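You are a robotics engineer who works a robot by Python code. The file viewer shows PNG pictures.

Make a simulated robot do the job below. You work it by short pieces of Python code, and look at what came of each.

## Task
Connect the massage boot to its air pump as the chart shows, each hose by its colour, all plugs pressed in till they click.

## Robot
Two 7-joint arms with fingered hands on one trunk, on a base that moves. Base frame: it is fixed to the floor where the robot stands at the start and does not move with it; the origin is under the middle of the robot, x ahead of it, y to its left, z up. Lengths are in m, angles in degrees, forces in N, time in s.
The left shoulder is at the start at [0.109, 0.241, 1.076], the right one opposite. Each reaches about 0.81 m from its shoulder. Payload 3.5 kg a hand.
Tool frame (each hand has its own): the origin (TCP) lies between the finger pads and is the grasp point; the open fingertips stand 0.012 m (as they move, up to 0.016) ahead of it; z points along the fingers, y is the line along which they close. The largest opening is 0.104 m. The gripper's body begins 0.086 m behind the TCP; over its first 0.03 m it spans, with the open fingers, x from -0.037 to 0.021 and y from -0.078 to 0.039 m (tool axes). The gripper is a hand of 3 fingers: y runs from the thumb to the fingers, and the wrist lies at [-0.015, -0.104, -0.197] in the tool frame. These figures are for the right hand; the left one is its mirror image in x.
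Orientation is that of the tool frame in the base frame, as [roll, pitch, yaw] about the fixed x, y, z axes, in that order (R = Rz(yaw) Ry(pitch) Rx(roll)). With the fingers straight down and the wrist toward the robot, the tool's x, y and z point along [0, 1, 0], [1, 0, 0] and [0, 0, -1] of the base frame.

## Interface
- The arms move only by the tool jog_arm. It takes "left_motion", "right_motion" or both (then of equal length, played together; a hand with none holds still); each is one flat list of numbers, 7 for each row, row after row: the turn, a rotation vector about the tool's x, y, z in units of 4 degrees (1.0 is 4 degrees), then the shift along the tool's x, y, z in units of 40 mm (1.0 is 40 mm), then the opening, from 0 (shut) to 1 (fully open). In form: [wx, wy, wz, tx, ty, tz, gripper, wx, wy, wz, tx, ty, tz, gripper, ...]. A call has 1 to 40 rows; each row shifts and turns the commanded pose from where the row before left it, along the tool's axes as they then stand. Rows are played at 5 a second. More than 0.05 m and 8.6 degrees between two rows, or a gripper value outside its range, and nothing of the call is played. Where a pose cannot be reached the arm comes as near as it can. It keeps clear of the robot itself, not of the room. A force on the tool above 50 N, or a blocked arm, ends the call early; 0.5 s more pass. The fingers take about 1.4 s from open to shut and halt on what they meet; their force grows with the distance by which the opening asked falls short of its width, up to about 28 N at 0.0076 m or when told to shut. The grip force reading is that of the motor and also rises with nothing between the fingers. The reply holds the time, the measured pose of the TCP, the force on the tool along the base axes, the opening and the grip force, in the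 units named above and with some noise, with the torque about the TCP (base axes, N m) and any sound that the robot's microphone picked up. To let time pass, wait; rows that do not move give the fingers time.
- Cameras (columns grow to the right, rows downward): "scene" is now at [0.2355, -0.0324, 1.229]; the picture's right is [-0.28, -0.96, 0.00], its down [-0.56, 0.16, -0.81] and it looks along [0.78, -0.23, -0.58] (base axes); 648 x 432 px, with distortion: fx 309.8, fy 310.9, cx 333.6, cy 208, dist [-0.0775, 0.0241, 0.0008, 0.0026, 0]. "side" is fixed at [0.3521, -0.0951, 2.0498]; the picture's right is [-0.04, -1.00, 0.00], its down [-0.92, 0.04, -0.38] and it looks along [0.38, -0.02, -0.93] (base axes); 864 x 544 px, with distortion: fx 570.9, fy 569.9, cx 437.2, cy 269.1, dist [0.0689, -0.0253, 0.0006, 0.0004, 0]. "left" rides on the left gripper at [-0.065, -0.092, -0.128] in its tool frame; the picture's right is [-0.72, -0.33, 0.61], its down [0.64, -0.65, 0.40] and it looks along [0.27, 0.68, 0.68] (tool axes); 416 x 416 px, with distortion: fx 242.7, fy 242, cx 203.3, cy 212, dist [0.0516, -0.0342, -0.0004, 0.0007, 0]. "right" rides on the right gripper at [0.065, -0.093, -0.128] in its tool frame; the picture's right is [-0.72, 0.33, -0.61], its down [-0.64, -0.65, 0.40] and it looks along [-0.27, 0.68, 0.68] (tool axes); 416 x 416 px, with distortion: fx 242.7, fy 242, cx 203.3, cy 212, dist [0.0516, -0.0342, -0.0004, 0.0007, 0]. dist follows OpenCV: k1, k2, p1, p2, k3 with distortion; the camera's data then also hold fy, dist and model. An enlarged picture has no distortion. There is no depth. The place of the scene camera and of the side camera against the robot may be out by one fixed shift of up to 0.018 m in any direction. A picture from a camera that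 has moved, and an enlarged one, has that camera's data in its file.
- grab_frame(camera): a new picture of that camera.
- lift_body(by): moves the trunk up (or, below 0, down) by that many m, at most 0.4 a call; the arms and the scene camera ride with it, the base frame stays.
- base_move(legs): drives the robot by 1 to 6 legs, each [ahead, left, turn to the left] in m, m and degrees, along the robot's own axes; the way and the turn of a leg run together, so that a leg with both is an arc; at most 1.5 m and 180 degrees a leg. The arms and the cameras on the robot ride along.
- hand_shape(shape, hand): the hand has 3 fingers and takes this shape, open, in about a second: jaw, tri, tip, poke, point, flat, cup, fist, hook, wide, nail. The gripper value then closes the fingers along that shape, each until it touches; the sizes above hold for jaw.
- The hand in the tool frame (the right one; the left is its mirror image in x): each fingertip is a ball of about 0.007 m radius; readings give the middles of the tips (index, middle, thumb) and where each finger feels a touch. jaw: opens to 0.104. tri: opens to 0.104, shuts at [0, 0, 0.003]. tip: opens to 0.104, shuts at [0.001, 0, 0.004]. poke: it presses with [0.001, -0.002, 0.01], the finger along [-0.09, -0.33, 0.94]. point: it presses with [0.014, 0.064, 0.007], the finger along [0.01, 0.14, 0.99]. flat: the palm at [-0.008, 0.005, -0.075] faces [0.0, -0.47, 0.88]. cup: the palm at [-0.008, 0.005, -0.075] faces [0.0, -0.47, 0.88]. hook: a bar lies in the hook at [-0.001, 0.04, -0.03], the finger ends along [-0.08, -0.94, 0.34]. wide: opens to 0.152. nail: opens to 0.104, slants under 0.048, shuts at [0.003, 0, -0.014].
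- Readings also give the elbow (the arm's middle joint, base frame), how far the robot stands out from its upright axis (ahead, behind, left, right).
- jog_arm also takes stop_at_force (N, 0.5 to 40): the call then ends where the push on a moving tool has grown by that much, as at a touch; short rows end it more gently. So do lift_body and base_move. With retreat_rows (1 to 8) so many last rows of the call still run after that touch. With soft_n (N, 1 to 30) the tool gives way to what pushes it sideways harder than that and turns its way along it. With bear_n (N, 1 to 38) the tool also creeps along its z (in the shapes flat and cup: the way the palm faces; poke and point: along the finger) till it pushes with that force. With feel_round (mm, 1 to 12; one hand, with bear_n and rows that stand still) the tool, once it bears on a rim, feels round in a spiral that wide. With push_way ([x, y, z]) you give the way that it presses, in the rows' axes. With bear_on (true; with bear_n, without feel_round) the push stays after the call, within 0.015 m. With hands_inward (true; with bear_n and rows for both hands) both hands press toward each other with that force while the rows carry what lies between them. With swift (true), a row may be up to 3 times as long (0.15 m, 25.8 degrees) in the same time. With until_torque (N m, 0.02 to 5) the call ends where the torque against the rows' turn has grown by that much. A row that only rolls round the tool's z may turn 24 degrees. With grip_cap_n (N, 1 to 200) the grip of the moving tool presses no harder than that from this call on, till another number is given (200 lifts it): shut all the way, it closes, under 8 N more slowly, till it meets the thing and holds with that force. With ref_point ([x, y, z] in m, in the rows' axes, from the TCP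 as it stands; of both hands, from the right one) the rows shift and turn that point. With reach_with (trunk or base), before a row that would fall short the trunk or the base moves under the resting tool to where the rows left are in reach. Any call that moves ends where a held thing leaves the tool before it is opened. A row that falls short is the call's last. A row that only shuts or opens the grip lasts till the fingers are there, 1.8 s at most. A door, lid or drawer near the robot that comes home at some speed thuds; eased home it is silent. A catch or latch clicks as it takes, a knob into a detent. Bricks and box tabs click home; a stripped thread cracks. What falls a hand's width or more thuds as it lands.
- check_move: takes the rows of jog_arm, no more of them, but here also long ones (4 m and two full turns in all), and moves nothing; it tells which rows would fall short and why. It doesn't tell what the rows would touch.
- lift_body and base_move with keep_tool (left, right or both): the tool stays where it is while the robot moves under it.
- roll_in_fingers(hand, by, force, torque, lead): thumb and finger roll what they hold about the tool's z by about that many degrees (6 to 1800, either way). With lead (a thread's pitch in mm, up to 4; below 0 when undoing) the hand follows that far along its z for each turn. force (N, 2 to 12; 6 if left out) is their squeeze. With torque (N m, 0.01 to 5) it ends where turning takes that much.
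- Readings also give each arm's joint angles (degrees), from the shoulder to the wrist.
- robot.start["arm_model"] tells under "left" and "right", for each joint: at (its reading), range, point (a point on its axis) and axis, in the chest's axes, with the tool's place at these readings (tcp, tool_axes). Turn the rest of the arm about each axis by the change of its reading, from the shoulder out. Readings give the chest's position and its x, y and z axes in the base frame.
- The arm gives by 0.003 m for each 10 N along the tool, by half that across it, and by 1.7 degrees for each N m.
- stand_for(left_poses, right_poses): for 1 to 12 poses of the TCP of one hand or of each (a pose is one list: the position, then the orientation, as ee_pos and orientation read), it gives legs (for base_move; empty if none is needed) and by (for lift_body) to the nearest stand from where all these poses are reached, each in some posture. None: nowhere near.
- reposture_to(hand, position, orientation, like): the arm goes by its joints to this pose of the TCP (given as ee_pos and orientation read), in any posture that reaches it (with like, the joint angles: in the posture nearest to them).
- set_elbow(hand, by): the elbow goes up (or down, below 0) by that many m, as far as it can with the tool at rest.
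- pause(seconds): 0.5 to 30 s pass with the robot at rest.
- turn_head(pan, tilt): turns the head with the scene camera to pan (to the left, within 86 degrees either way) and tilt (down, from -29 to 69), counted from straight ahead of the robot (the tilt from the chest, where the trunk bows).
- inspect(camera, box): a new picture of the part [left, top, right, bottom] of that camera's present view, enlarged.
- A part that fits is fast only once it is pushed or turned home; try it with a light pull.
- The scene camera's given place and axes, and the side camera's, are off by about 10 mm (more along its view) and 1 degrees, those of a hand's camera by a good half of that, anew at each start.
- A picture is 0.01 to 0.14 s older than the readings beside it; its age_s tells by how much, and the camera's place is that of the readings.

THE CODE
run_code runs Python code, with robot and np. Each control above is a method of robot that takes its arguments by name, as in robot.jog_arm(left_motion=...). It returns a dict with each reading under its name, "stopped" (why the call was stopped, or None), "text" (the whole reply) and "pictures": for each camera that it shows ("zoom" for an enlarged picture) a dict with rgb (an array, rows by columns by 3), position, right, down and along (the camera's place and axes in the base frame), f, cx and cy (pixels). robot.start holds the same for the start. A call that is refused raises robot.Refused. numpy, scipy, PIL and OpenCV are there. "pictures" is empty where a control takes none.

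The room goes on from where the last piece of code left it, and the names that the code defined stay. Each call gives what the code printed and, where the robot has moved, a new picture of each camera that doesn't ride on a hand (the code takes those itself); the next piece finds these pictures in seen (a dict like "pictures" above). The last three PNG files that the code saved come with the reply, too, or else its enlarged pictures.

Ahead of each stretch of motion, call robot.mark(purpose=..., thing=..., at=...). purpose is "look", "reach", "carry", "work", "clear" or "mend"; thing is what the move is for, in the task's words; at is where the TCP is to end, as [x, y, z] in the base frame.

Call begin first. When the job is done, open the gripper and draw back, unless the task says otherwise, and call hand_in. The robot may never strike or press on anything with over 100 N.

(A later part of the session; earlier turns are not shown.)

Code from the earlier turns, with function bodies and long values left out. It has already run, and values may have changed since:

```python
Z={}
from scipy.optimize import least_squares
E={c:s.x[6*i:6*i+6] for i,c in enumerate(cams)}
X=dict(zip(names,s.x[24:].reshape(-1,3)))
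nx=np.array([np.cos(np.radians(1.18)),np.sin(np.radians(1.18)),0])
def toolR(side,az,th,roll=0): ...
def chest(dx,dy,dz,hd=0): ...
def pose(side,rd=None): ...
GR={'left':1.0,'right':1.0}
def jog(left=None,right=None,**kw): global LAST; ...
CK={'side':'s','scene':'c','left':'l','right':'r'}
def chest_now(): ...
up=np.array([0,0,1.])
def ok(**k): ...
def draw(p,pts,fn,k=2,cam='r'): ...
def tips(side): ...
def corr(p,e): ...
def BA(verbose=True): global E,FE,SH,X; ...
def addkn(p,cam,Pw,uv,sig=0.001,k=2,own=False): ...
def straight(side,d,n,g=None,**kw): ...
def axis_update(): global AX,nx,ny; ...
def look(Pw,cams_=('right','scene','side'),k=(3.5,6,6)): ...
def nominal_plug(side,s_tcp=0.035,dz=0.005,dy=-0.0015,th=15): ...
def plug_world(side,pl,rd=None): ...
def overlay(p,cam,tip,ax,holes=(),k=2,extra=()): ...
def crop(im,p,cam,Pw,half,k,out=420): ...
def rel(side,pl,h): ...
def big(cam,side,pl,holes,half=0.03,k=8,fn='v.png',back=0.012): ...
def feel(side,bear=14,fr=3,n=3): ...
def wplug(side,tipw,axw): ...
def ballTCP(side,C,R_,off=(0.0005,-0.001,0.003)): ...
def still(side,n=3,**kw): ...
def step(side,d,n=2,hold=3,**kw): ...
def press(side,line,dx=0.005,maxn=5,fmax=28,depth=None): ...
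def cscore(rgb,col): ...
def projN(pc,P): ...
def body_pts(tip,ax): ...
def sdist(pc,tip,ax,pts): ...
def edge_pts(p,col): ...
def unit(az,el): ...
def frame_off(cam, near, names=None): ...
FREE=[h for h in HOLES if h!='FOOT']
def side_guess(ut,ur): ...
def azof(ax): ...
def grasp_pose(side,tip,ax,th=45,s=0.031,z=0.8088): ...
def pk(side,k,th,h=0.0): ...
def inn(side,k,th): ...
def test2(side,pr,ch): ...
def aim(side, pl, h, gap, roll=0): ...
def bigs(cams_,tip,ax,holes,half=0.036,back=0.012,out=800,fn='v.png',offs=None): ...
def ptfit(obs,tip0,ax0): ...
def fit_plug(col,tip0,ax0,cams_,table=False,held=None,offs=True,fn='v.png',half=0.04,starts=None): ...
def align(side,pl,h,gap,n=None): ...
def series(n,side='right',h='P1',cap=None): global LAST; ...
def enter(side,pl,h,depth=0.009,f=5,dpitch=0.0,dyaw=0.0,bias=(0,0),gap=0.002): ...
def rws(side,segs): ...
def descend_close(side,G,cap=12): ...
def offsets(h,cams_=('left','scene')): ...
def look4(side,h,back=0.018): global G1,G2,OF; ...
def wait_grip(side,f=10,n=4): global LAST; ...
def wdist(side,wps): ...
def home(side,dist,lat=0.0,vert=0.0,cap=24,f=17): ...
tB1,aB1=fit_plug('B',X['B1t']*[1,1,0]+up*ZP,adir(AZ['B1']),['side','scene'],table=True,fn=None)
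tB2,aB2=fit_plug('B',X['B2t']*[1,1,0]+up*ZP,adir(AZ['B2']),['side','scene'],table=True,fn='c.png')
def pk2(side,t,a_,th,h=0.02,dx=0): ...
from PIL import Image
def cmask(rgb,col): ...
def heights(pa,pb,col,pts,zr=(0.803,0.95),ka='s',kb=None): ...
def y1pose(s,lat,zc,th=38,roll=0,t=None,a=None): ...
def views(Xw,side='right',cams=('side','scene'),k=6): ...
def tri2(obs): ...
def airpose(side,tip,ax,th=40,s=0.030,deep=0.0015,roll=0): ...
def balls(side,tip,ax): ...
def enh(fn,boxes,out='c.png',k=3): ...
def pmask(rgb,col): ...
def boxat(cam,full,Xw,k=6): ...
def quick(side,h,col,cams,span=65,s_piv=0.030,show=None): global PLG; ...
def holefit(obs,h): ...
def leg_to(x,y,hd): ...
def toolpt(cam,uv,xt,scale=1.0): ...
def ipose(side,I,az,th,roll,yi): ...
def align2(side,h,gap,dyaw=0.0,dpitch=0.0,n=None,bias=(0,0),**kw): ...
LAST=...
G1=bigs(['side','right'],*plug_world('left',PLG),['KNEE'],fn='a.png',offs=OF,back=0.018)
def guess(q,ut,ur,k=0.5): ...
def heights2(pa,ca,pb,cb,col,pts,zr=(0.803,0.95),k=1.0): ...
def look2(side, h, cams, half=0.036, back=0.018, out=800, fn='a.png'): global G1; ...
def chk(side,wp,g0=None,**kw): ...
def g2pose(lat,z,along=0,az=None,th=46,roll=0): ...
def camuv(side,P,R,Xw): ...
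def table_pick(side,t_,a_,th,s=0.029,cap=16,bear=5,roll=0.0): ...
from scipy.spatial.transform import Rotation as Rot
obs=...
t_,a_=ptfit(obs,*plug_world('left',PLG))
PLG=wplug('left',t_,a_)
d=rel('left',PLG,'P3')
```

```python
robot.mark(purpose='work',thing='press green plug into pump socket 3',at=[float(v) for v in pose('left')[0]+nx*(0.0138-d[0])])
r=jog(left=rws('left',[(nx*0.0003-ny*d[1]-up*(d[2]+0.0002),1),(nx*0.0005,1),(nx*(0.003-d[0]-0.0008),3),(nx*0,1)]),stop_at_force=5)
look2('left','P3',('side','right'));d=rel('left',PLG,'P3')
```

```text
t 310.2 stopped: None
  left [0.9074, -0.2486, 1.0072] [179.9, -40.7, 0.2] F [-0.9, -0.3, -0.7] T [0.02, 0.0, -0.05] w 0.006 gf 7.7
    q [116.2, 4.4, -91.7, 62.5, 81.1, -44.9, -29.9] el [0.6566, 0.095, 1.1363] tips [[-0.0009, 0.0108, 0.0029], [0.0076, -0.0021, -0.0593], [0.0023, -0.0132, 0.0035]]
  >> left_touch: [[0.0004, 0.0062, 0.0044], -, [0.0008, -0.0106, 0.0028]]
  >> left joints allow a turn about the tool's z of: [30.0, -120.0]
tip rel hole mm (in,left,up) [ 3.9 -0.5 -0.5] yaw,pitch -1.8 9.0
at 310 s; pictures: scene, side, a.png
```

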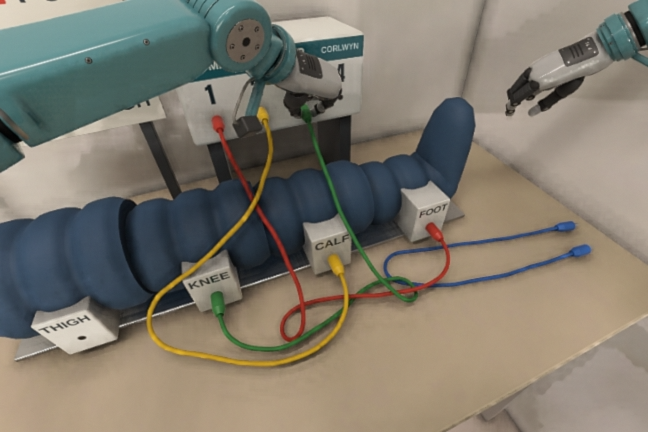

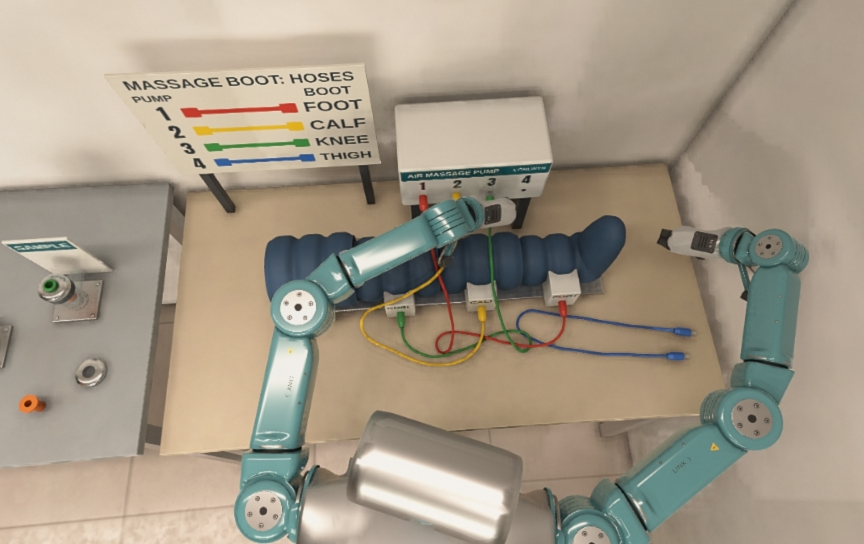

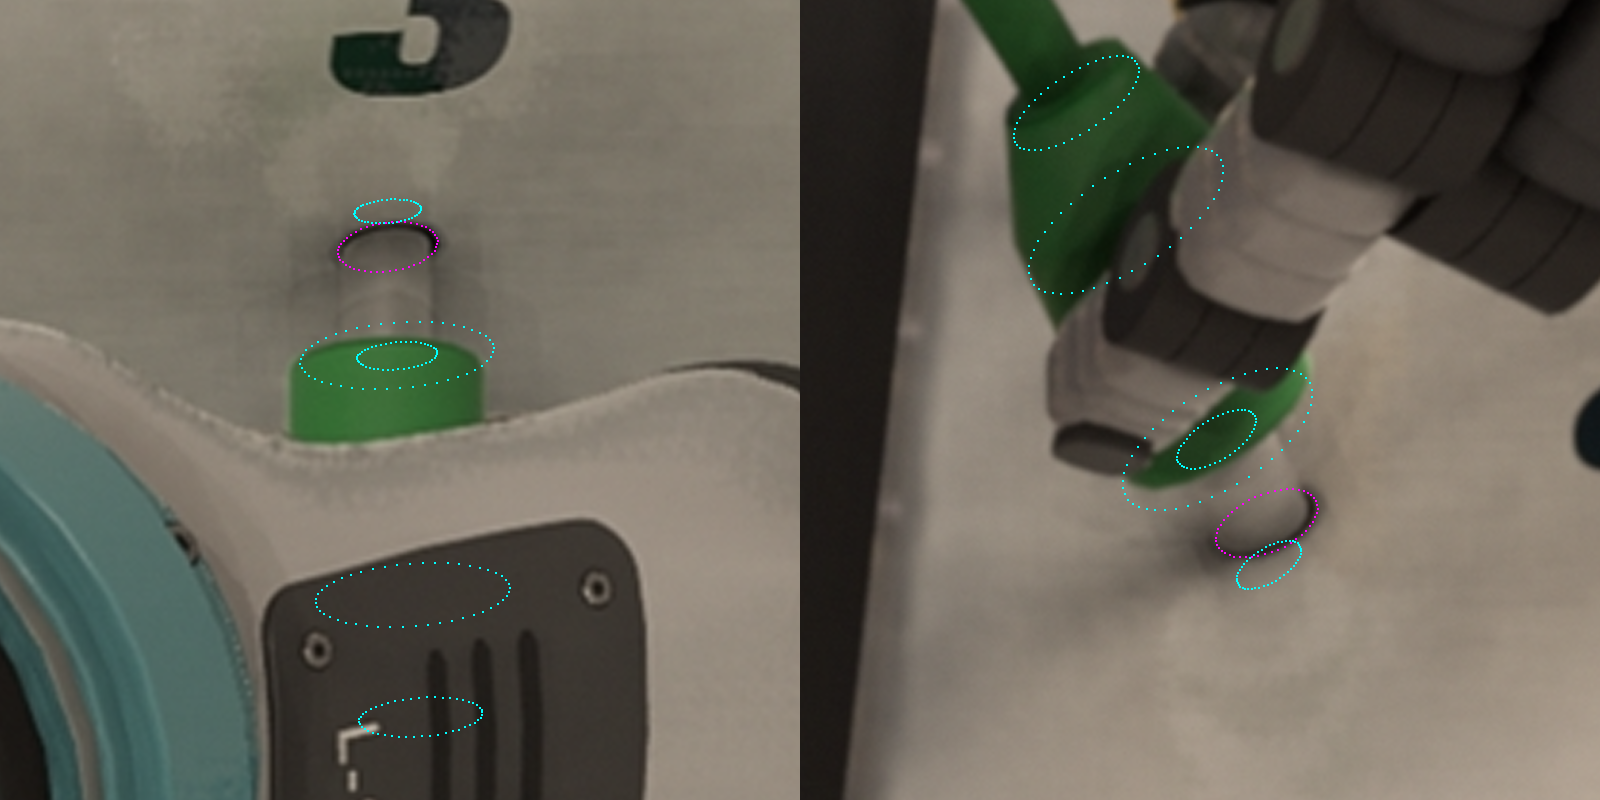

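```python
obs=[(G1['side'],.0138,(387,372)),(G1['right'],.0138,(1216,420)),(G1['right'],.048,(1064,82))]
t_,a_,x=holefit(obs,'P3');PLG=wplug('left',t_,a_);print(PLG)
```

```text
res [ 0.3 -0.3  0.2 -0.2 -0.2 -0.1] depth 2.4 yaw -3.9 pitch 11.4
(array([0.0252, 0.0008, 0.0164]), array([0.871 , 0.0485, 0.4889]))
at 310 s; pictures: none, as the robot has not moved
```

```python
r=jog(left=rws('left',[(nx*0.002+up*0.003-ny*0.0006,2),(nx*0.0035+up*0.0018-ny*0.0004,2),(nx*0,1)]),stop_at_force=7)
look2('left','P3',('side','right'));d=rel('left',PLG,'P3')
```

```text
t 312.0 stopped: None
  left [0.9111, -0.2493, 1.0116] [179.9, -40.5, 0.4] F [-5.6, 3.2, -2.3] T [0.02, 0.03, 0.08] w 0.0052 gf 17.6
    q [116.2, 3.6, -91.0, 60.2, 82.3, -45.6, -31.9] el [0.6548, 0.0928, 1.1401] tips [[-0.005, 0.0098, 0.0049], [0.0076, -0.0021, -0.0593], [0.0005, -0.0119, 0.0027]]
  >> left_touch: [[-0.0041, 0.007, 0.004], -, [0.0002, -0.011, 0.003]]
  >> left joints allow a turn about the tool's z of: [30.0, -120.0]
tip rel hole mm (in,left,up) [ 6.  -0.8  4.8] yaw,pitch -3.6 11.1
at 312 s; pictures: scene, side, a.png
```

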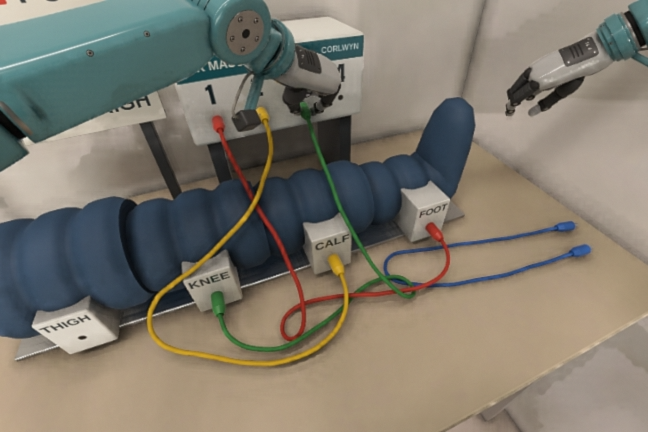

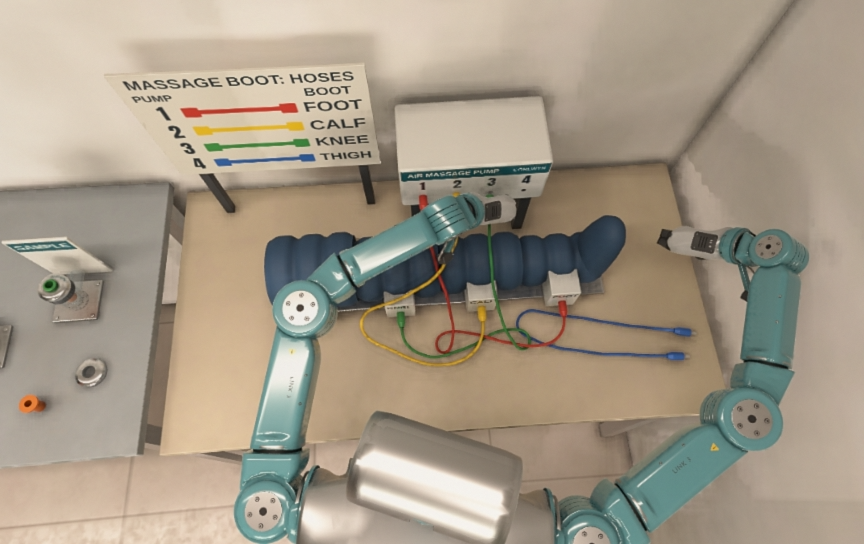

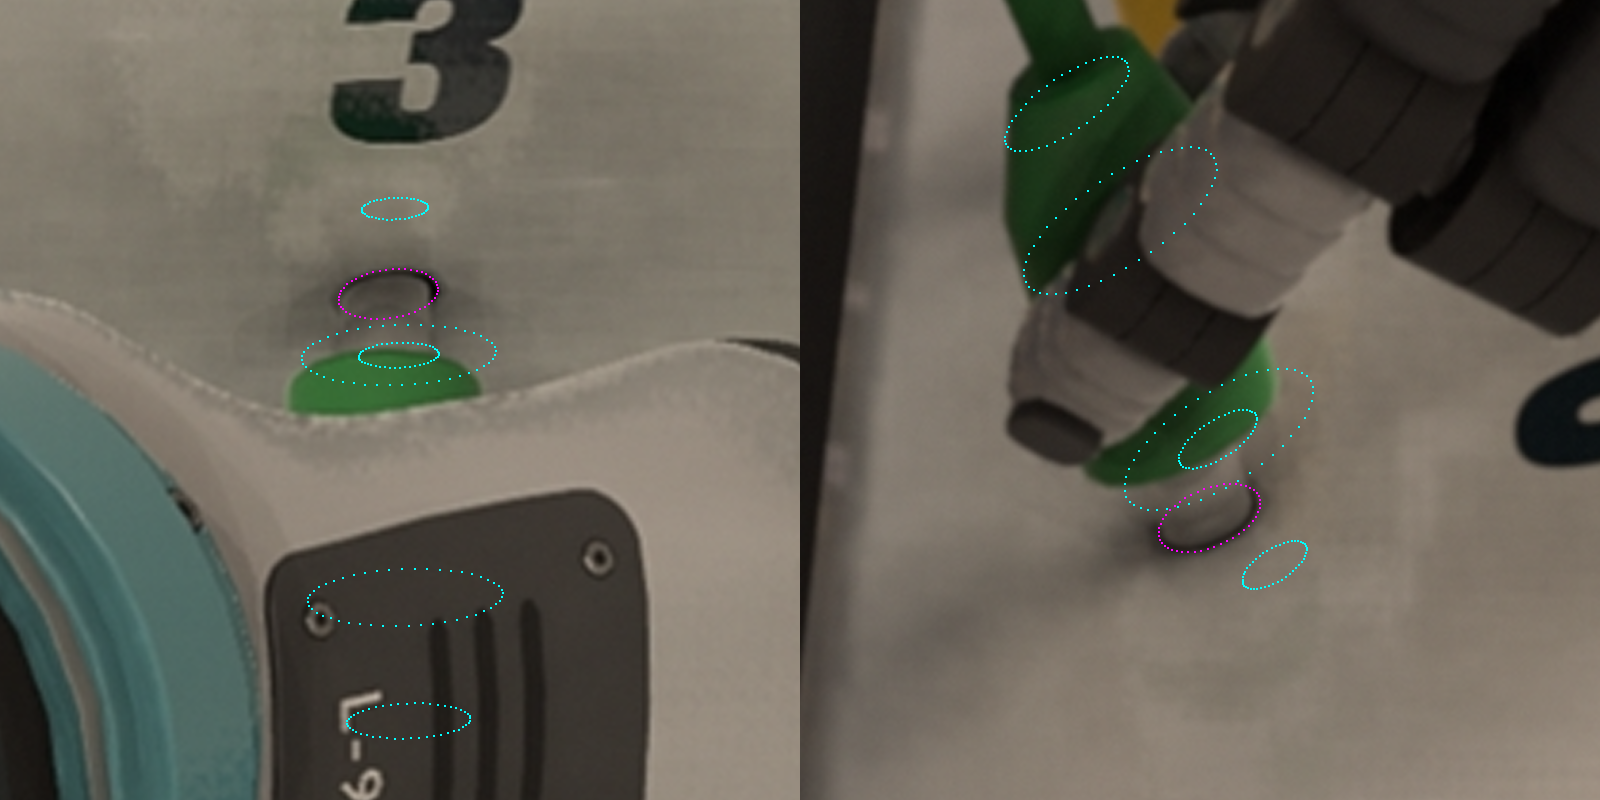

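```python
obs=[(G1['side'],.0138,(385,395)),(G1['right'],.0138,(1178,416)),(G1['right'],.048,(1070,62))]
t_,a_,x=holefit(obs,'P3');PLG=wplug('left',t_,a_);print(PLG)
```

```text
res [ 0.4  0.   0.1  0.4 -0.1 -0.3] depth 3.8 yaw -5.1 pitch 5.0
(array([0.0207, 0.0004, 0.0183]), array([0.8121, 0.0727, 0.5789]))
at 312 s; pictures: none, as the robot has not moved
```

```python
def home2(side,dist,lat,vert,yaw,cap=24,f=20):
    P_,R_=pose(side);Rn=Rot.from_euler('z',yaw,degrees=True).as_matrix()@R_
    n=int(np.ceil((dist-0.002)/0.0018));P1_=P_+nx*0.002+up*vert+ny*lat*.5;P2_=P_+nx*dist+up*vert+ny*lat
    rows=[];g=GR[side];Rk=R_.copy()
    for k in range(2):
        w_=Rk.T@np.array([0,0,yaw/2]);rows+=[float(v) for v in w_/4]+[float(v) for v in Rk.T@(P1_-P_)/2/0.04]+[g]
        Rk=Rot.from_euler('z',yaw/2,degrees=True).as_matrix()@Rk
    rows+=([0,0,0]+[float(v) for v in Rn.T@(P2_-P1_)/n/0.04]+[g])*n+[0,0,0,0,0,0,g]*2
    return jog(**{side:rows},grip_cap_n=cap,stop_at_force=f)
r=home2('left',0.010+0.008,-0.0015,0.002,4,cap=24,f=16)
look2('left','P3',('side','right'))
```

```text
t 314.5 stopped: stopped in row 10 (left hand): the force on the tool changed by as much as was asked; the commanded pose now lies on the row's line, as far along as the tool got
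  left [0.9172, -0.2536, 1.0138] [179.8, -40.2, 3.4] F [-5.2, 1.2, 0.8] T [0.0, 0.07, -0.05] w 0.0052 gf 24.1
    q [116.3, 0.8, -91.0, 56.3, 80.9, -46.7, -29.5] el [0.6507, 0.0776, 1.138] tips [[-0.001, 0.0099, 0.0036], [0.0076, -0.0021, -0.0593], [-0.0016, -0.0126, 0.0033]]
  >> left_touch: [[-0.0004, 0.0055, 0.0039], -, [-0.0024, -0.0117, 0.0026]]
  >> left joints allow a turn about the tool's z of: [20.0, -110.0]
  >> stopped in row 10 (left hand): the force on the tool changed by as much as was asked; the commanded pose now lies on the row's line, as far along as the tool got
at 315 s; pictures: scene, side, a.png
```

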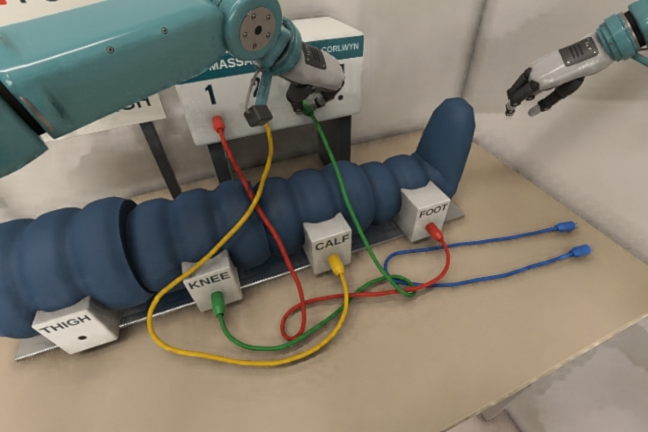

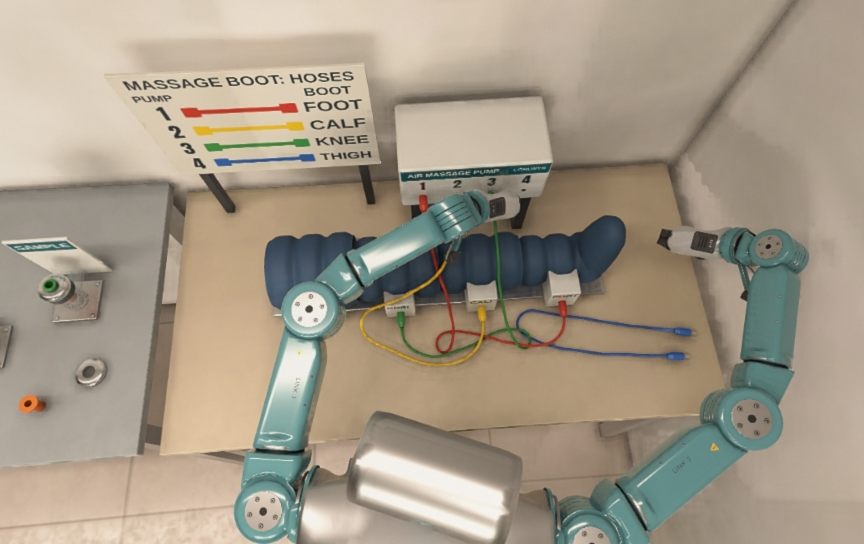

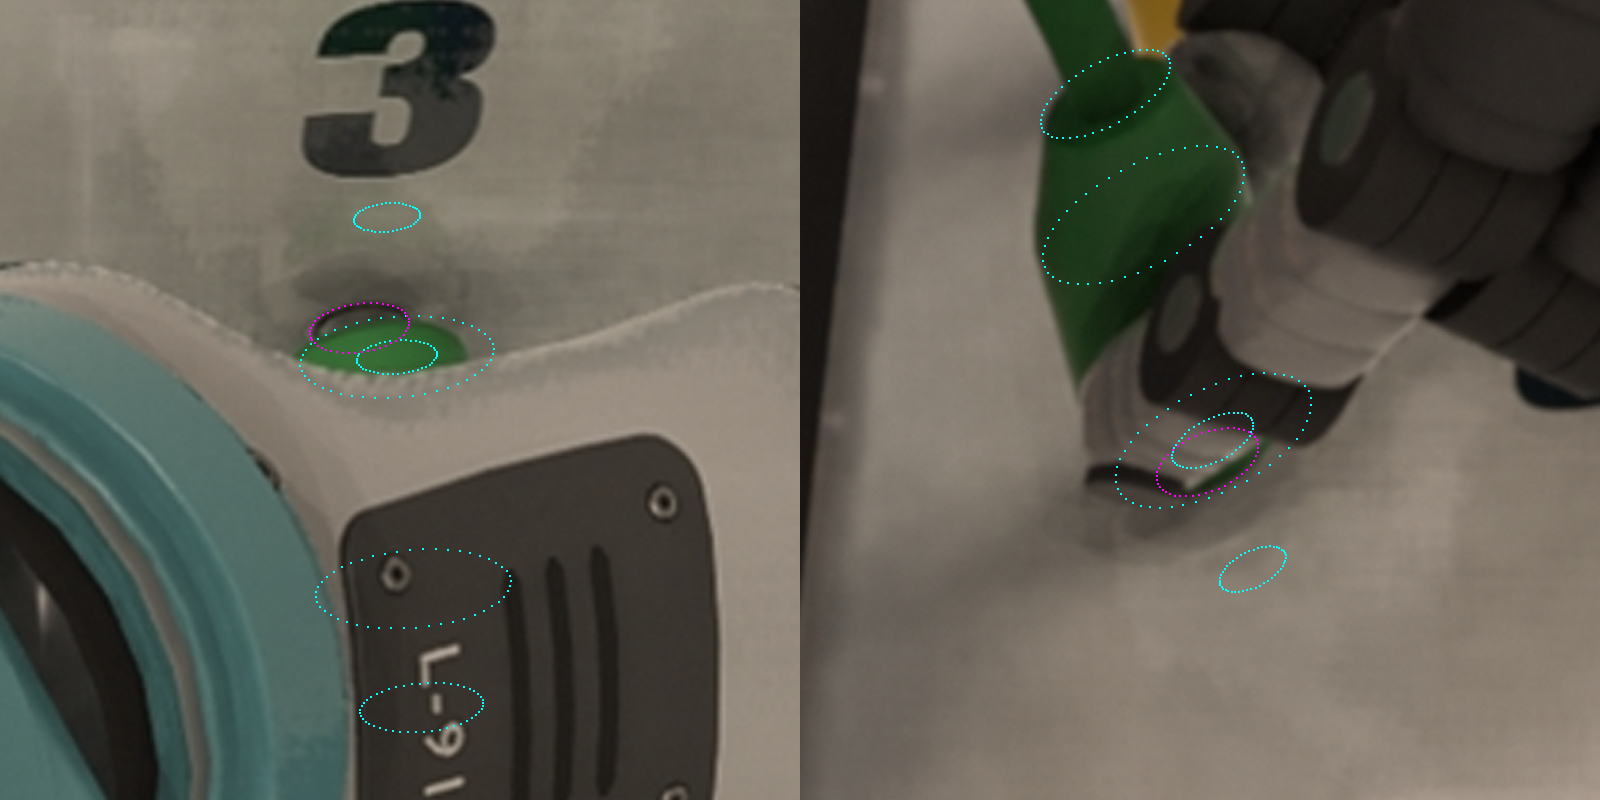

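```python
obs=[(G1['side'],.0138,(378,361)),(G1['right'],.048,(1097,97))]
t_,a_,x=holefit(obs,'P3');PLG=wplug('left',t_,a_);print(PLG);print(LAST['text'][-400:])
```

```text
res [-1.1  0.4  0.1  0.2] depth 10.1 yaw 2.7 pitch 3.3
(array([ 0.0198, -0.0034,  0.0199]), array([ 0.7992, -0.0103,  0.601 ]))
heading: [0.2204, -0.0758, -8.0]
stands out: [0.732, 0.24, 0.295, 0.597]
chest position: [0.3069, -0.0888, 1.0813]
chest axes: [[0.9591, -0.1373, -0.2473], [0.1418, 0.9899, 0.0001], [0.2448, -0.0351, 0.9689]]
head pan, tilt: [-12.0, 42.0]
stopped in row 10 (left hand): the force on the tool changed by as much as was asked; the commanded pose now lies on the row's line, as far along as the tool got
at 315 s; pictures: none, as the robot has not moved
```

```python
r=home2('left',0.0037+0.011,0.002,0.001,0,cap=26,f=22)
print([l for l in r['text'].split('\n') if 'heard' in l])
look2('left','P3',('side','right'))
```

```text
t 317.1 stopped: None
  left [0.9226, -0.2548, 1.0162] [179.9, -39.6, 3.1] F [-22.5, 2.9, 0.2] T [0.05, 0.11, -0.06] w 0.0049 gf 25.9
    q [115.6, -0.7, -89.4, 51.7, 83.2, -47.2, -34.3] el [0.648, 0.0721, 1.1357] tips [[-0.0008, 0.0083, 0.0044], [0.0076, -0.0021, -0.0593], [-0.0079, -0.0143, 0.0043]]
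  >> left_mean force: [-22.61, 2.77, -0.21]
  >> left_touch: [[-0.0014, 0.0046, 0.0045], -, [-0.0089, -0.0117, 0.0033]]
  >> right_mean force: [0.2, -0.41, -0.23]
  >> left joints allow a turn about the tool's z of: [10.0, -110.0]
[]
at 317 s; pictures: scene, side, a.png
```

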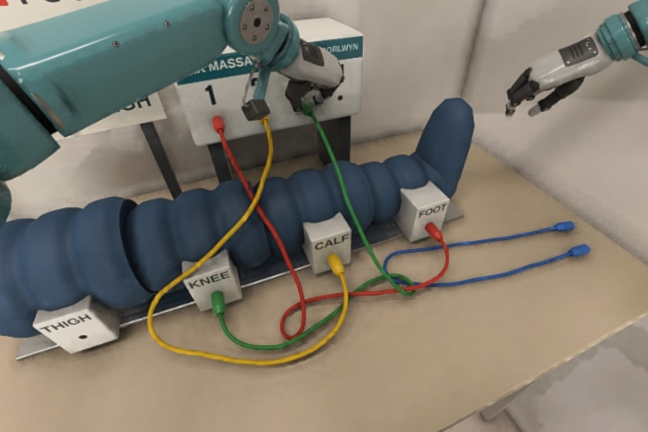

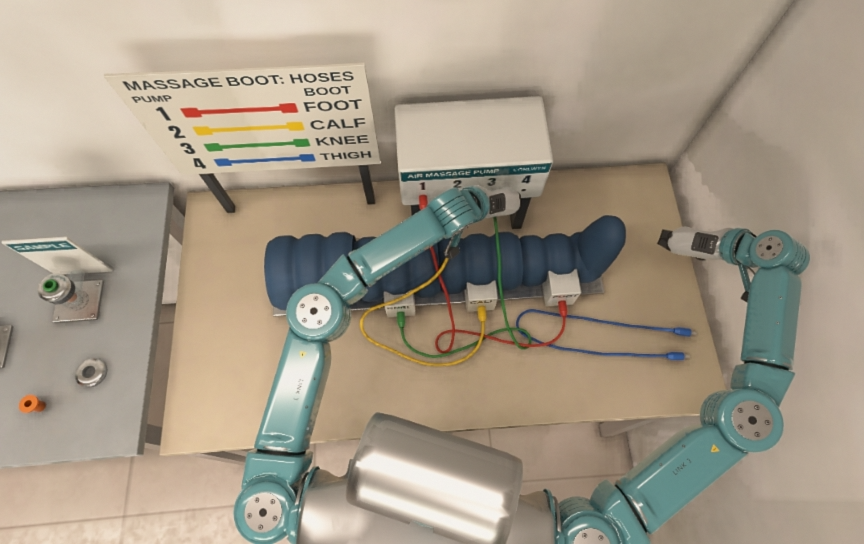

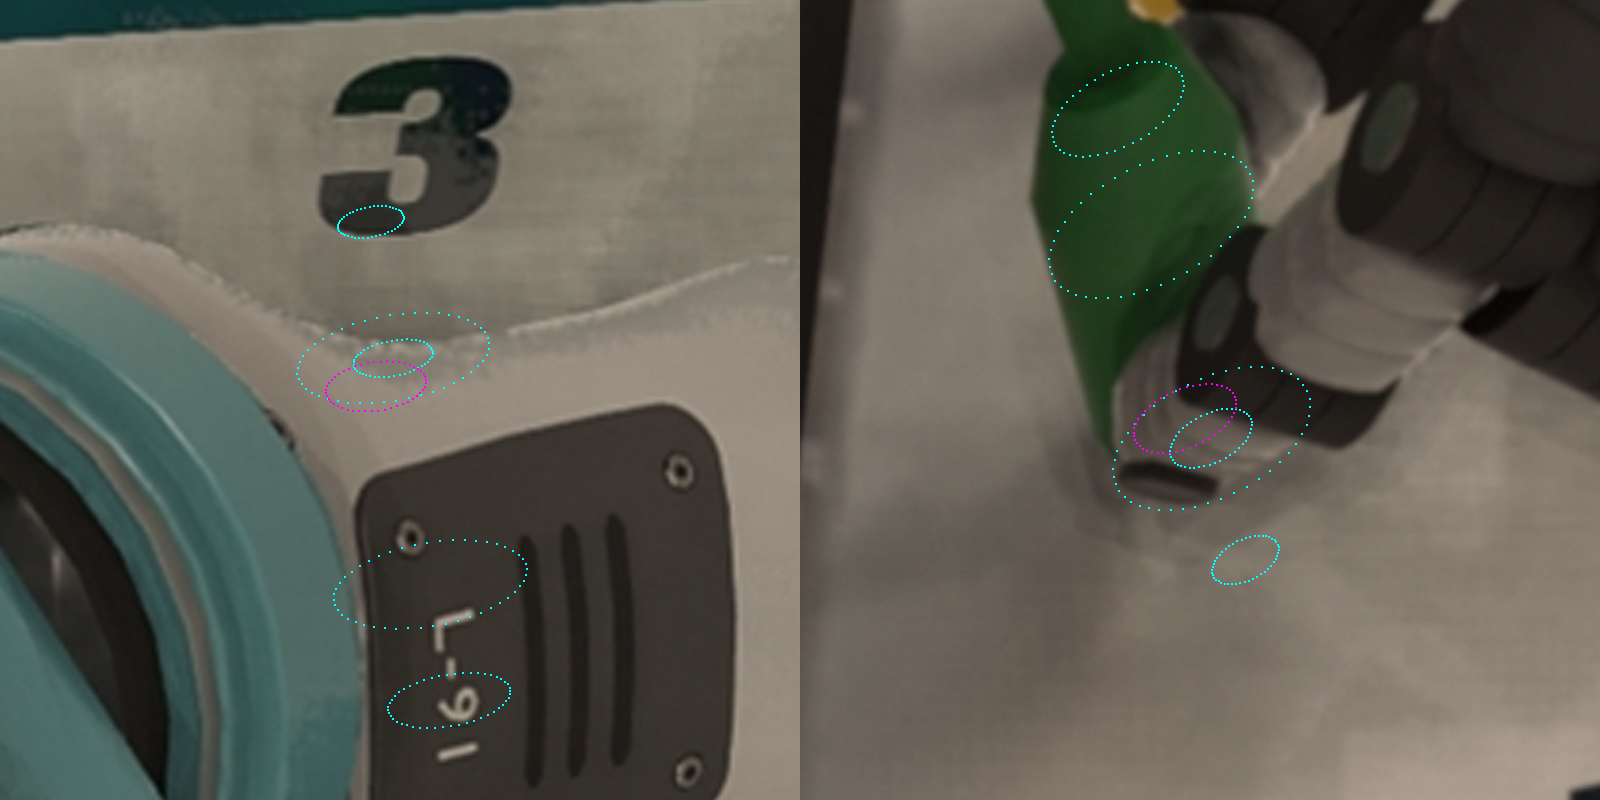

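```python
views(X['P3']-nx*0.018,'left',('left','right','scene'))
```

```text
at 317 s; pictures: a.png, b.png, c.png
```

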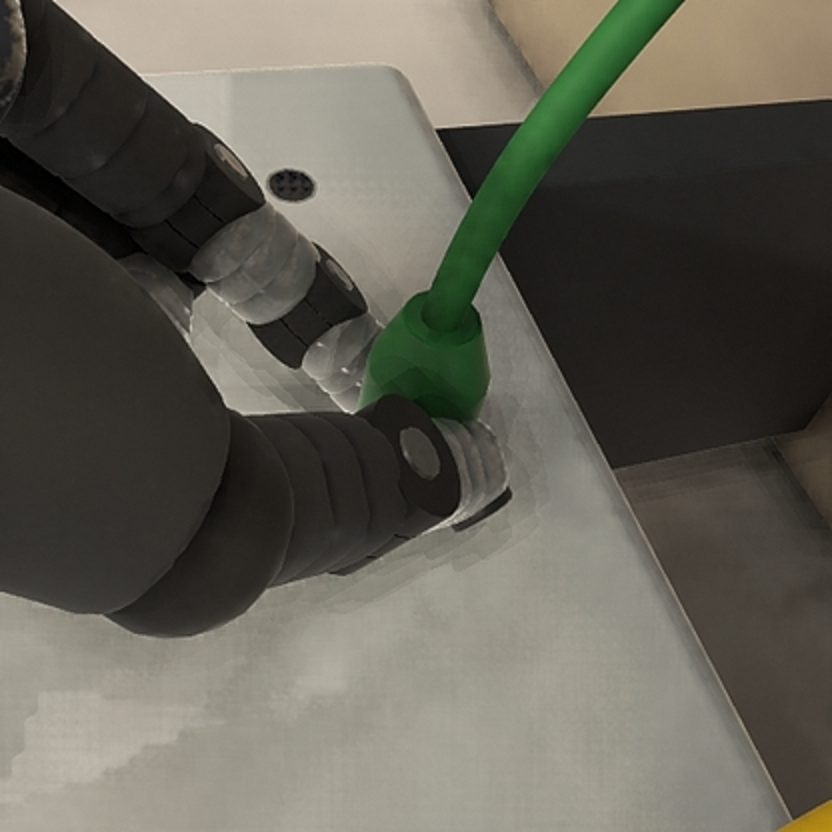

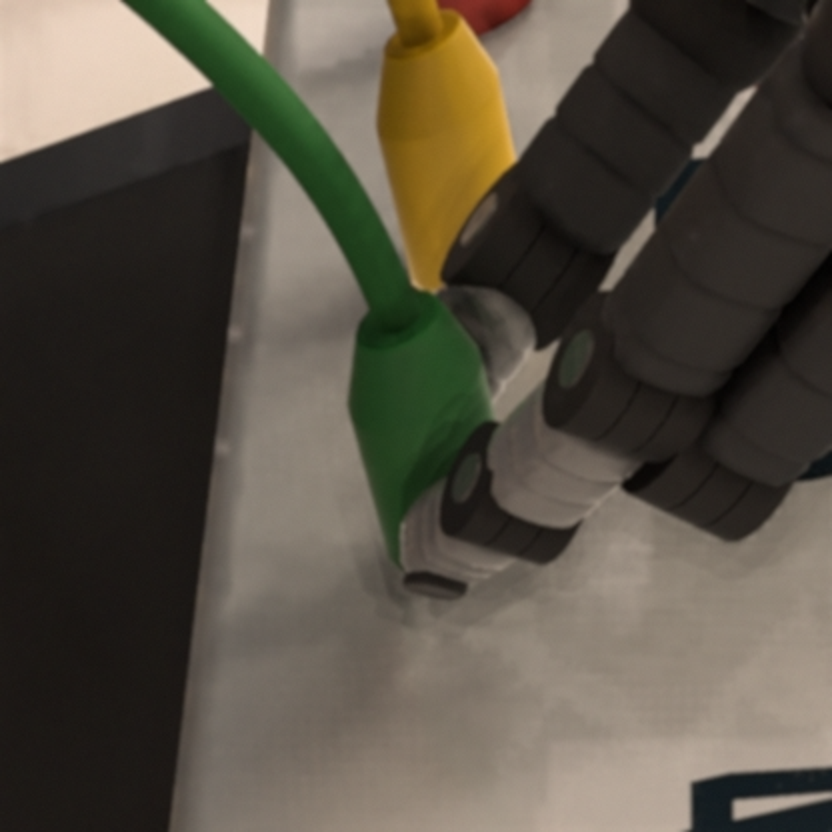

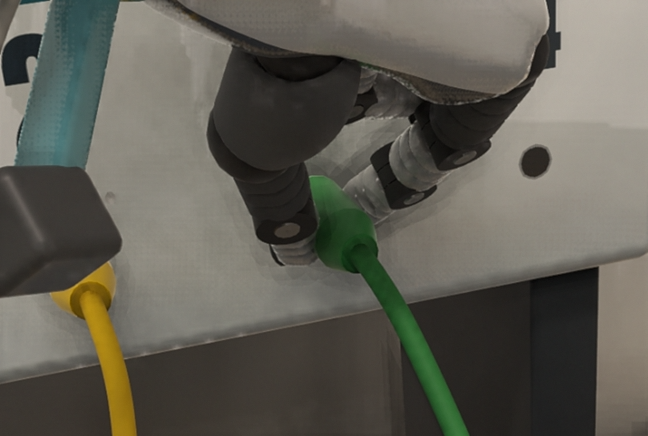

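```python
print({k:(Z[k]['rgb'].shape) for k in ('left','right','scene')})
def qz(cam,W):
    p=corr(Z[cam],E[CK[cam]]);k=W/Z[cam]['rgb'].shape[1];q=dict(p);q['f']=p['f']*k;q['cx']=(p['cx']+.5)*k-.5;q['cy']=(p['cy']+.5)*k-.5;return q
def triq(ob,x0):
    def f(x): return np.concatenate([(projN(q,x[None])[0]-uv)/q['f']*((x-q['position'])@q['along'])*1000 for q,uv in ob])
    s=least_squares(f,x0,x_scale=.001);print('res',s.fun.round(1));return s.x
qr,qs,ql=qz('right',832),qz('scene',648),qz('left',832)
def relh(x,h):
    d=x-X[h];return (np.array([d@nx,d@ny,d[2]])*1000).round(1)
print('yellow',relh(triq([(qr,(420,30)),(qs,(92,297))],X['P2']),'P2'))
print('green',relh(triq([(qr,(395,318)),(qs,(358,255))],X['P3']),'P3'))
print('P4 pred scene',projN(qs,X['P4'][None]),'obs (536,161)')
```

```text
{'left': (416, 416, 3), 'right': (416, 416, 3), 'scene': (436, 648, 3)}
res [0.3 0.1 0.  0.3]
yellow [-33.9  -0.   -0.3]
res [-0.3 -0.1 -0.  -0.3]
green [-36.2  -2.6  -0.8]
P4 pred scene [[535.0912 161.6148]] obs (536,161)
at 317 s; pictures: none, as the robot has not moved
```

```python
r=home2('left',0.005,0.005,0.0,-4,cap=26,f=12)
print([l for l in r['text'].split('\n') if 'heard' in l])
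views(X['P3']-nx*0.018,'left',('left','right','scene'))
```

```text
t 318.5 stopped: None
  left [0.9264, -0.2527, 1.0165] [179.6, -39.7, -1.2] F [-22.4, -4.3, -0.3] T [0.0, 0.13, -0.15] w 0.005 gf 25.4
    q [114.0, 0.3, -86.4, 50.4, 87.1, -47.2, -43.6] el [0.6485, 0.0773, 1.1337] tips [[-0.0003, 0.0089, 0.0043], [0.0076, -0.0021, -0.0593], [-0.0081, -0.0129, 0.0035]]
  >> left_mean force: [-23.03, -3.99, 0.13]
  >> left_touch: [[-0.0007, 0.0059, 0.0052], -, [-0.008, -0.0116, 0.0027]]
  >> right_mean force: [-0.09, 0.86, 0.11]
  >> left joints allow a turn about the tool's z of: [10.0, -10.0]
  >> heard: snap
['heard: snap']
at 319 s; pictures: scene, side, a.png, b.png, c.png
```

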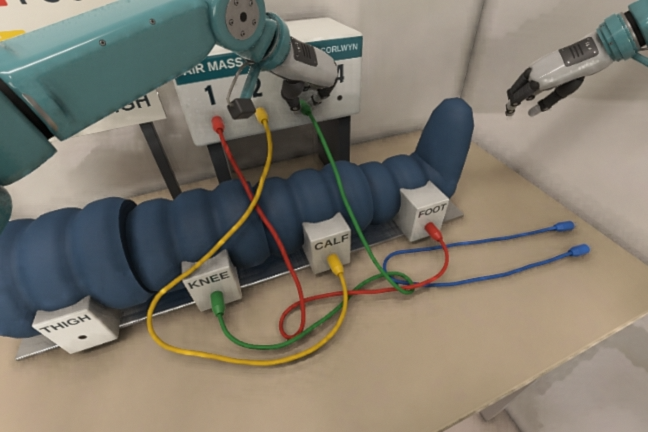

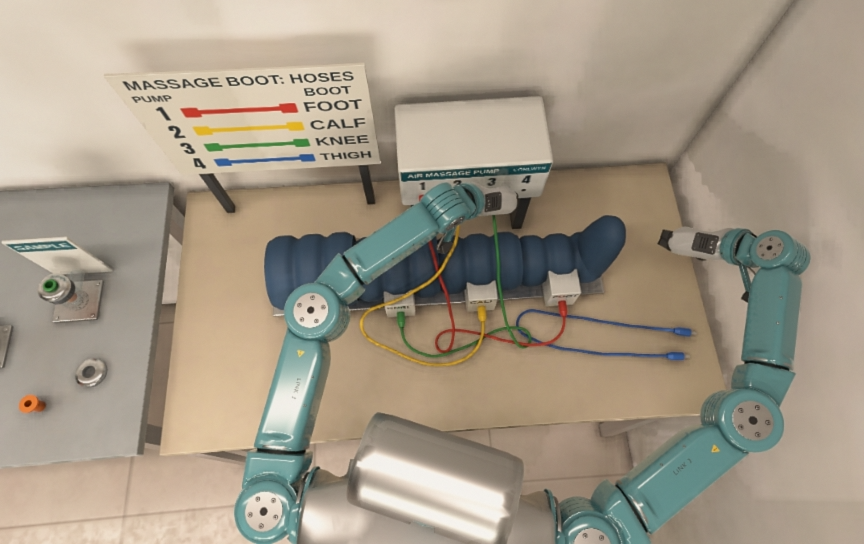

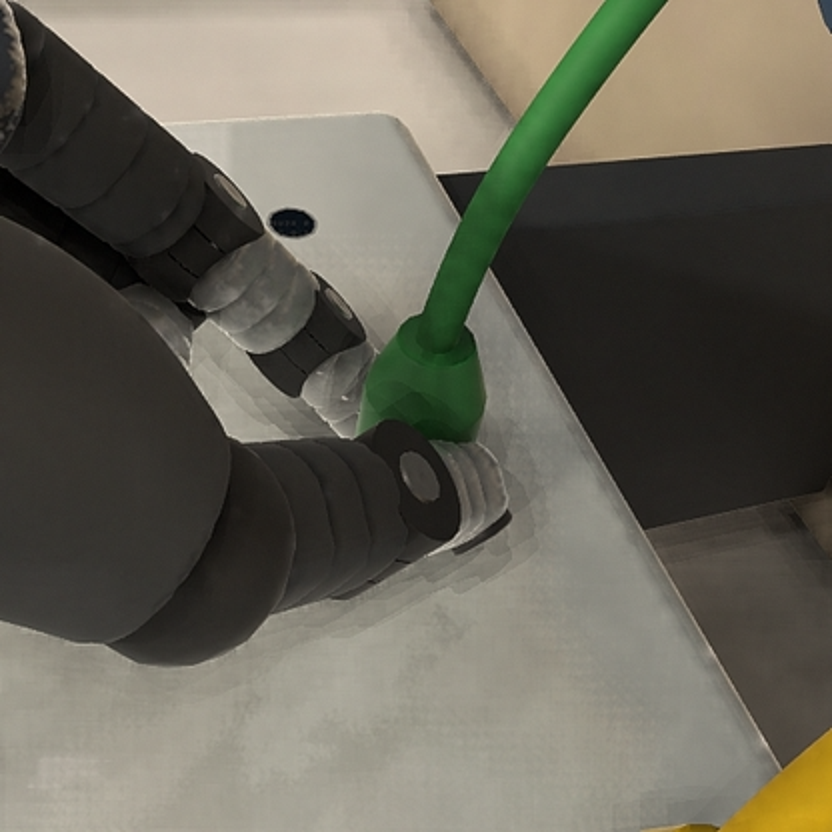

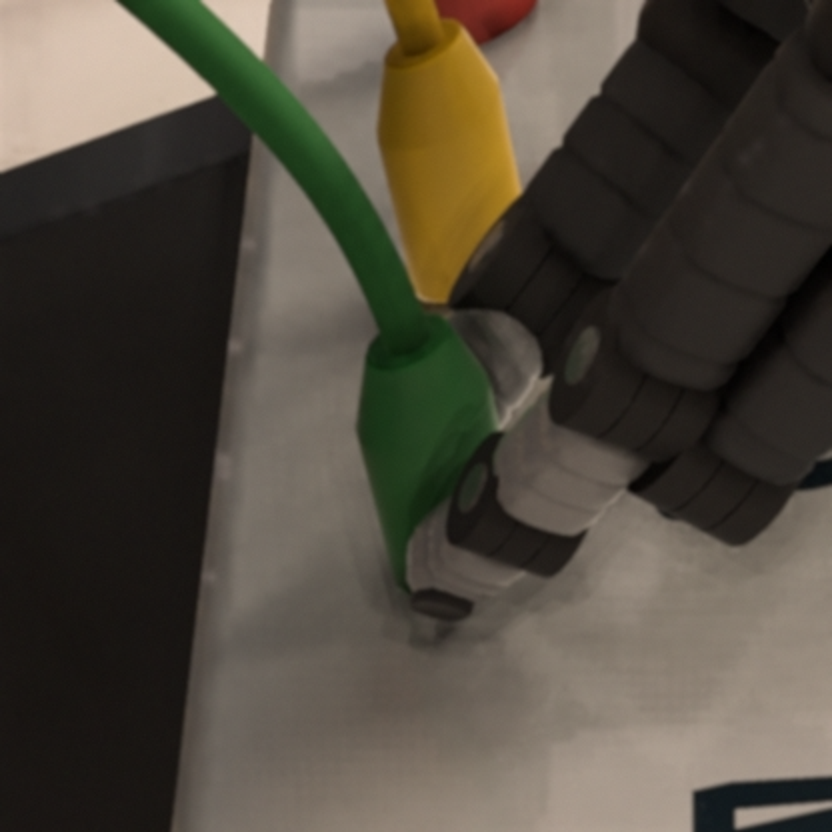

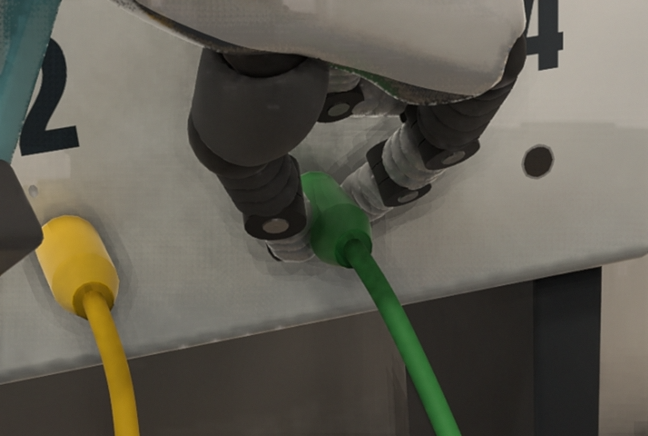

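```python
robot.mark(purpose='work',thing='light pull on green plug in pump socket 3',at=[float(v) for v in pose('left')[0]-nx*0.011])
r=step('left',-nx*0.018-ny*0.003,n=3,hold=2)
```

```text
t 319.6 stopped: None
  left [0.9223, -0.2505, 1.0139] [179.6, -40.5, -0.4] F [4.6, -3.4, 0.4] T [-0.02, -0.05, -0.02] w 0.0041 gf 26.0
    q [114.5, 2.2, -87.7, 55.6, 83.5, -46.5, -37.9] el [0.6518, 0.0866, 1.1282] tips [[-0.001, 0.0107, 0.0046], [0.0076, -0.0021, -0.0593], [-0.0039, -0.0123, 0.0036]]
  >> left_mean force: [3.75, -3.95, 1.19]
  >> left_touch: [[-0.0004, 0.0072, 0.0055], -, [-0.004, -0.0103, 0.0024]]
  >> right_mean force: [0.06, 0.22, 0.33]
  >> left joints allow a turn about the tool's z of: [20.0, -120.0]
at 320 s; pictures: scene, side
```

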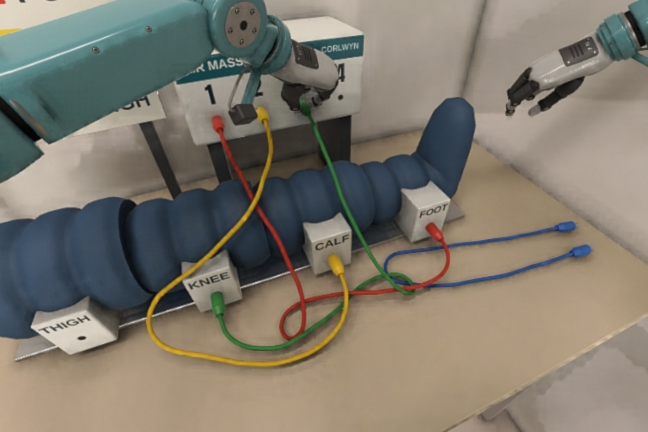

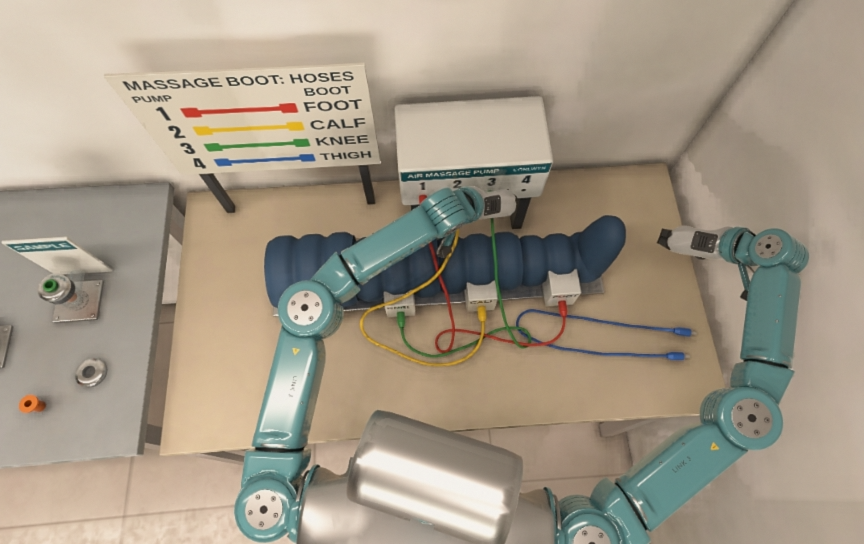

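```python
FREE.remove('P3')
```

```text
at 320 s; pictures: none, as the robot has not moved
```

```python
prs={'B2':grasp_pose('right',tB2,aB2,46,0.029),'B1':grasp_pose('right',tB1,aB1,46,0.029),
     'P4':ipose('right',X['P4']-nx*0.012,AX,42,0,0),'TH':ipose('right',X['THIGH']-nx*0.02,AX,44,0,0),'TH0':ipose('right',X['THIGH']-nx*0.07+up*0.03,AX,44,0,0)}
for st in [(0.22,-0.076,-8),(0.22,-0.076,0),(0.2,-0.03,0),(0.18,0,0),(0.2,0.0,5),(0.2,0.04,0),(0.2,0.04,-8),(0.2,0.0,-8),(0.2,0.08,0)]:
    ch=chest(st[0],st[1],0,st[2]);print(st,{k:round(float(test2('right',v,ch)[3]),0) for k,v in prs.items()})
```

```text
(0.22, -0.076, -8) {'B2': 18.0, 'B1': 33.0, 'P4': 36.0, 'TH': 7.0, 'TH0': 6.0}
(0.22, -0.076, 0) {'B2': 14.0, 'B1': 28.0, 'P4': 49.0, 'TH': 17.0, 'TH0': 15.0}
(0.2, -0.03, 0) {'B2': 24.0, 'B1': 39.0, 'P4': 36.0, 'TH': 26.0, 'TH0': 24.0}
(0.18, 0, 0) {'B2': 33.0, 'B1': 49.0, 'P4': 21.0, 'TH': 31.0, 'TH0': 30.0}
(0.2, 0.0, 5) {'B2': 28.0, 'B1': 43.0, 'P4': 39.0, 'TH': 31.0, 'TH0': 22.0}
(0.2, 0.04, 0) {'B2': 37.0, 'B1': 53.0, 'P4': 23.0, 'TH': 30.0, 'TH0': 20.0}
(0.2, 0.04, -8) {'B2': 40.0, 'B1': 57.0, 'P4': -2.0, 'TH': 29.0, 'TH0': 28.0}
(0.2, 0.0, -8) {'B2': 33.0, 'B1': 49.0, 'P4': 14.0, 'TH': 21.0, 'TH0': 21.0}
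(0.2, 0.08, 0) {'B2': 46.0, 'B1': 57.0, 'P4': 10.0, 'TH': 25.0, 'TH0': 14.0}
at 320 s; pictures: none, as the robot has not moved
```

```python
fl=robot.grab_frame(camera='left')['pictures']['left'];fr=robot.grab_frame(camera='right')['pictures']['right']
M=Image.new('RGB',(1664,832));M.paste(Image.fromarray(fl['rgb']).resize((832,832)),(0,0));M.paste(Image.fromarray(fr['rgb']).resize((832,832)),(832,0));M.save('a.png')
for P_,az,th in [((0.70,0.07,1.04),0,14),((0.80,-0.03,1.10),0,40),((0.80,-0.03,1.12),0,55),((0.80,-0.03,1.13),10,60),((0.78,0.0,1.10),20,40),((0.8,0.0,1.10),20,28)]:
    print(P_,az,th,camuv('left',np.array(P_),toolR('left',az,th),X['P4']))
for k in ('B2','P4'): print(k,test2('right',prs[k],chest_now()))
```

```text
(0.7, 0.07, 1.04) 0 14 (array([199., 385.]), 32, array([0.61, 0.16, 1.15]))
(0.8, -0.03, 1.1) 0 40 (array([372., 361.]), 32, array([0.67, 0.06, 1.16]))
(0.8, -0.03, 1.12) 0 55 (array([426., 330.]), 33, array([0.66, 0.06, 1.14]))
(0.8, -0.03, 1.13) 10 60 (array([431., 258.]), 37, array([0.64, 0.04, 1.14]))
(0.78, 0.0, 1.1) 20 40 (array([365., 238.]), 38, array([0.62, 0.04, 1.16]))
(0.8, 0.0, 1.1) 20 28 (array([361., 240.]), 33, array([0.66, 0.05, 1.18]))
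B2 (array([ 73.,  86., -83., 127.,  14., -74.,  42.]), 0.0, array([ 0.29, -0.63,  1.05]), 17)
P4 (array([100.,  28., -58.,  62.,  97., -66., -86.]), 0.0, array([ 0.55, -0.49,  1.07]), 37)
at 320 s; pictures: a.png
```

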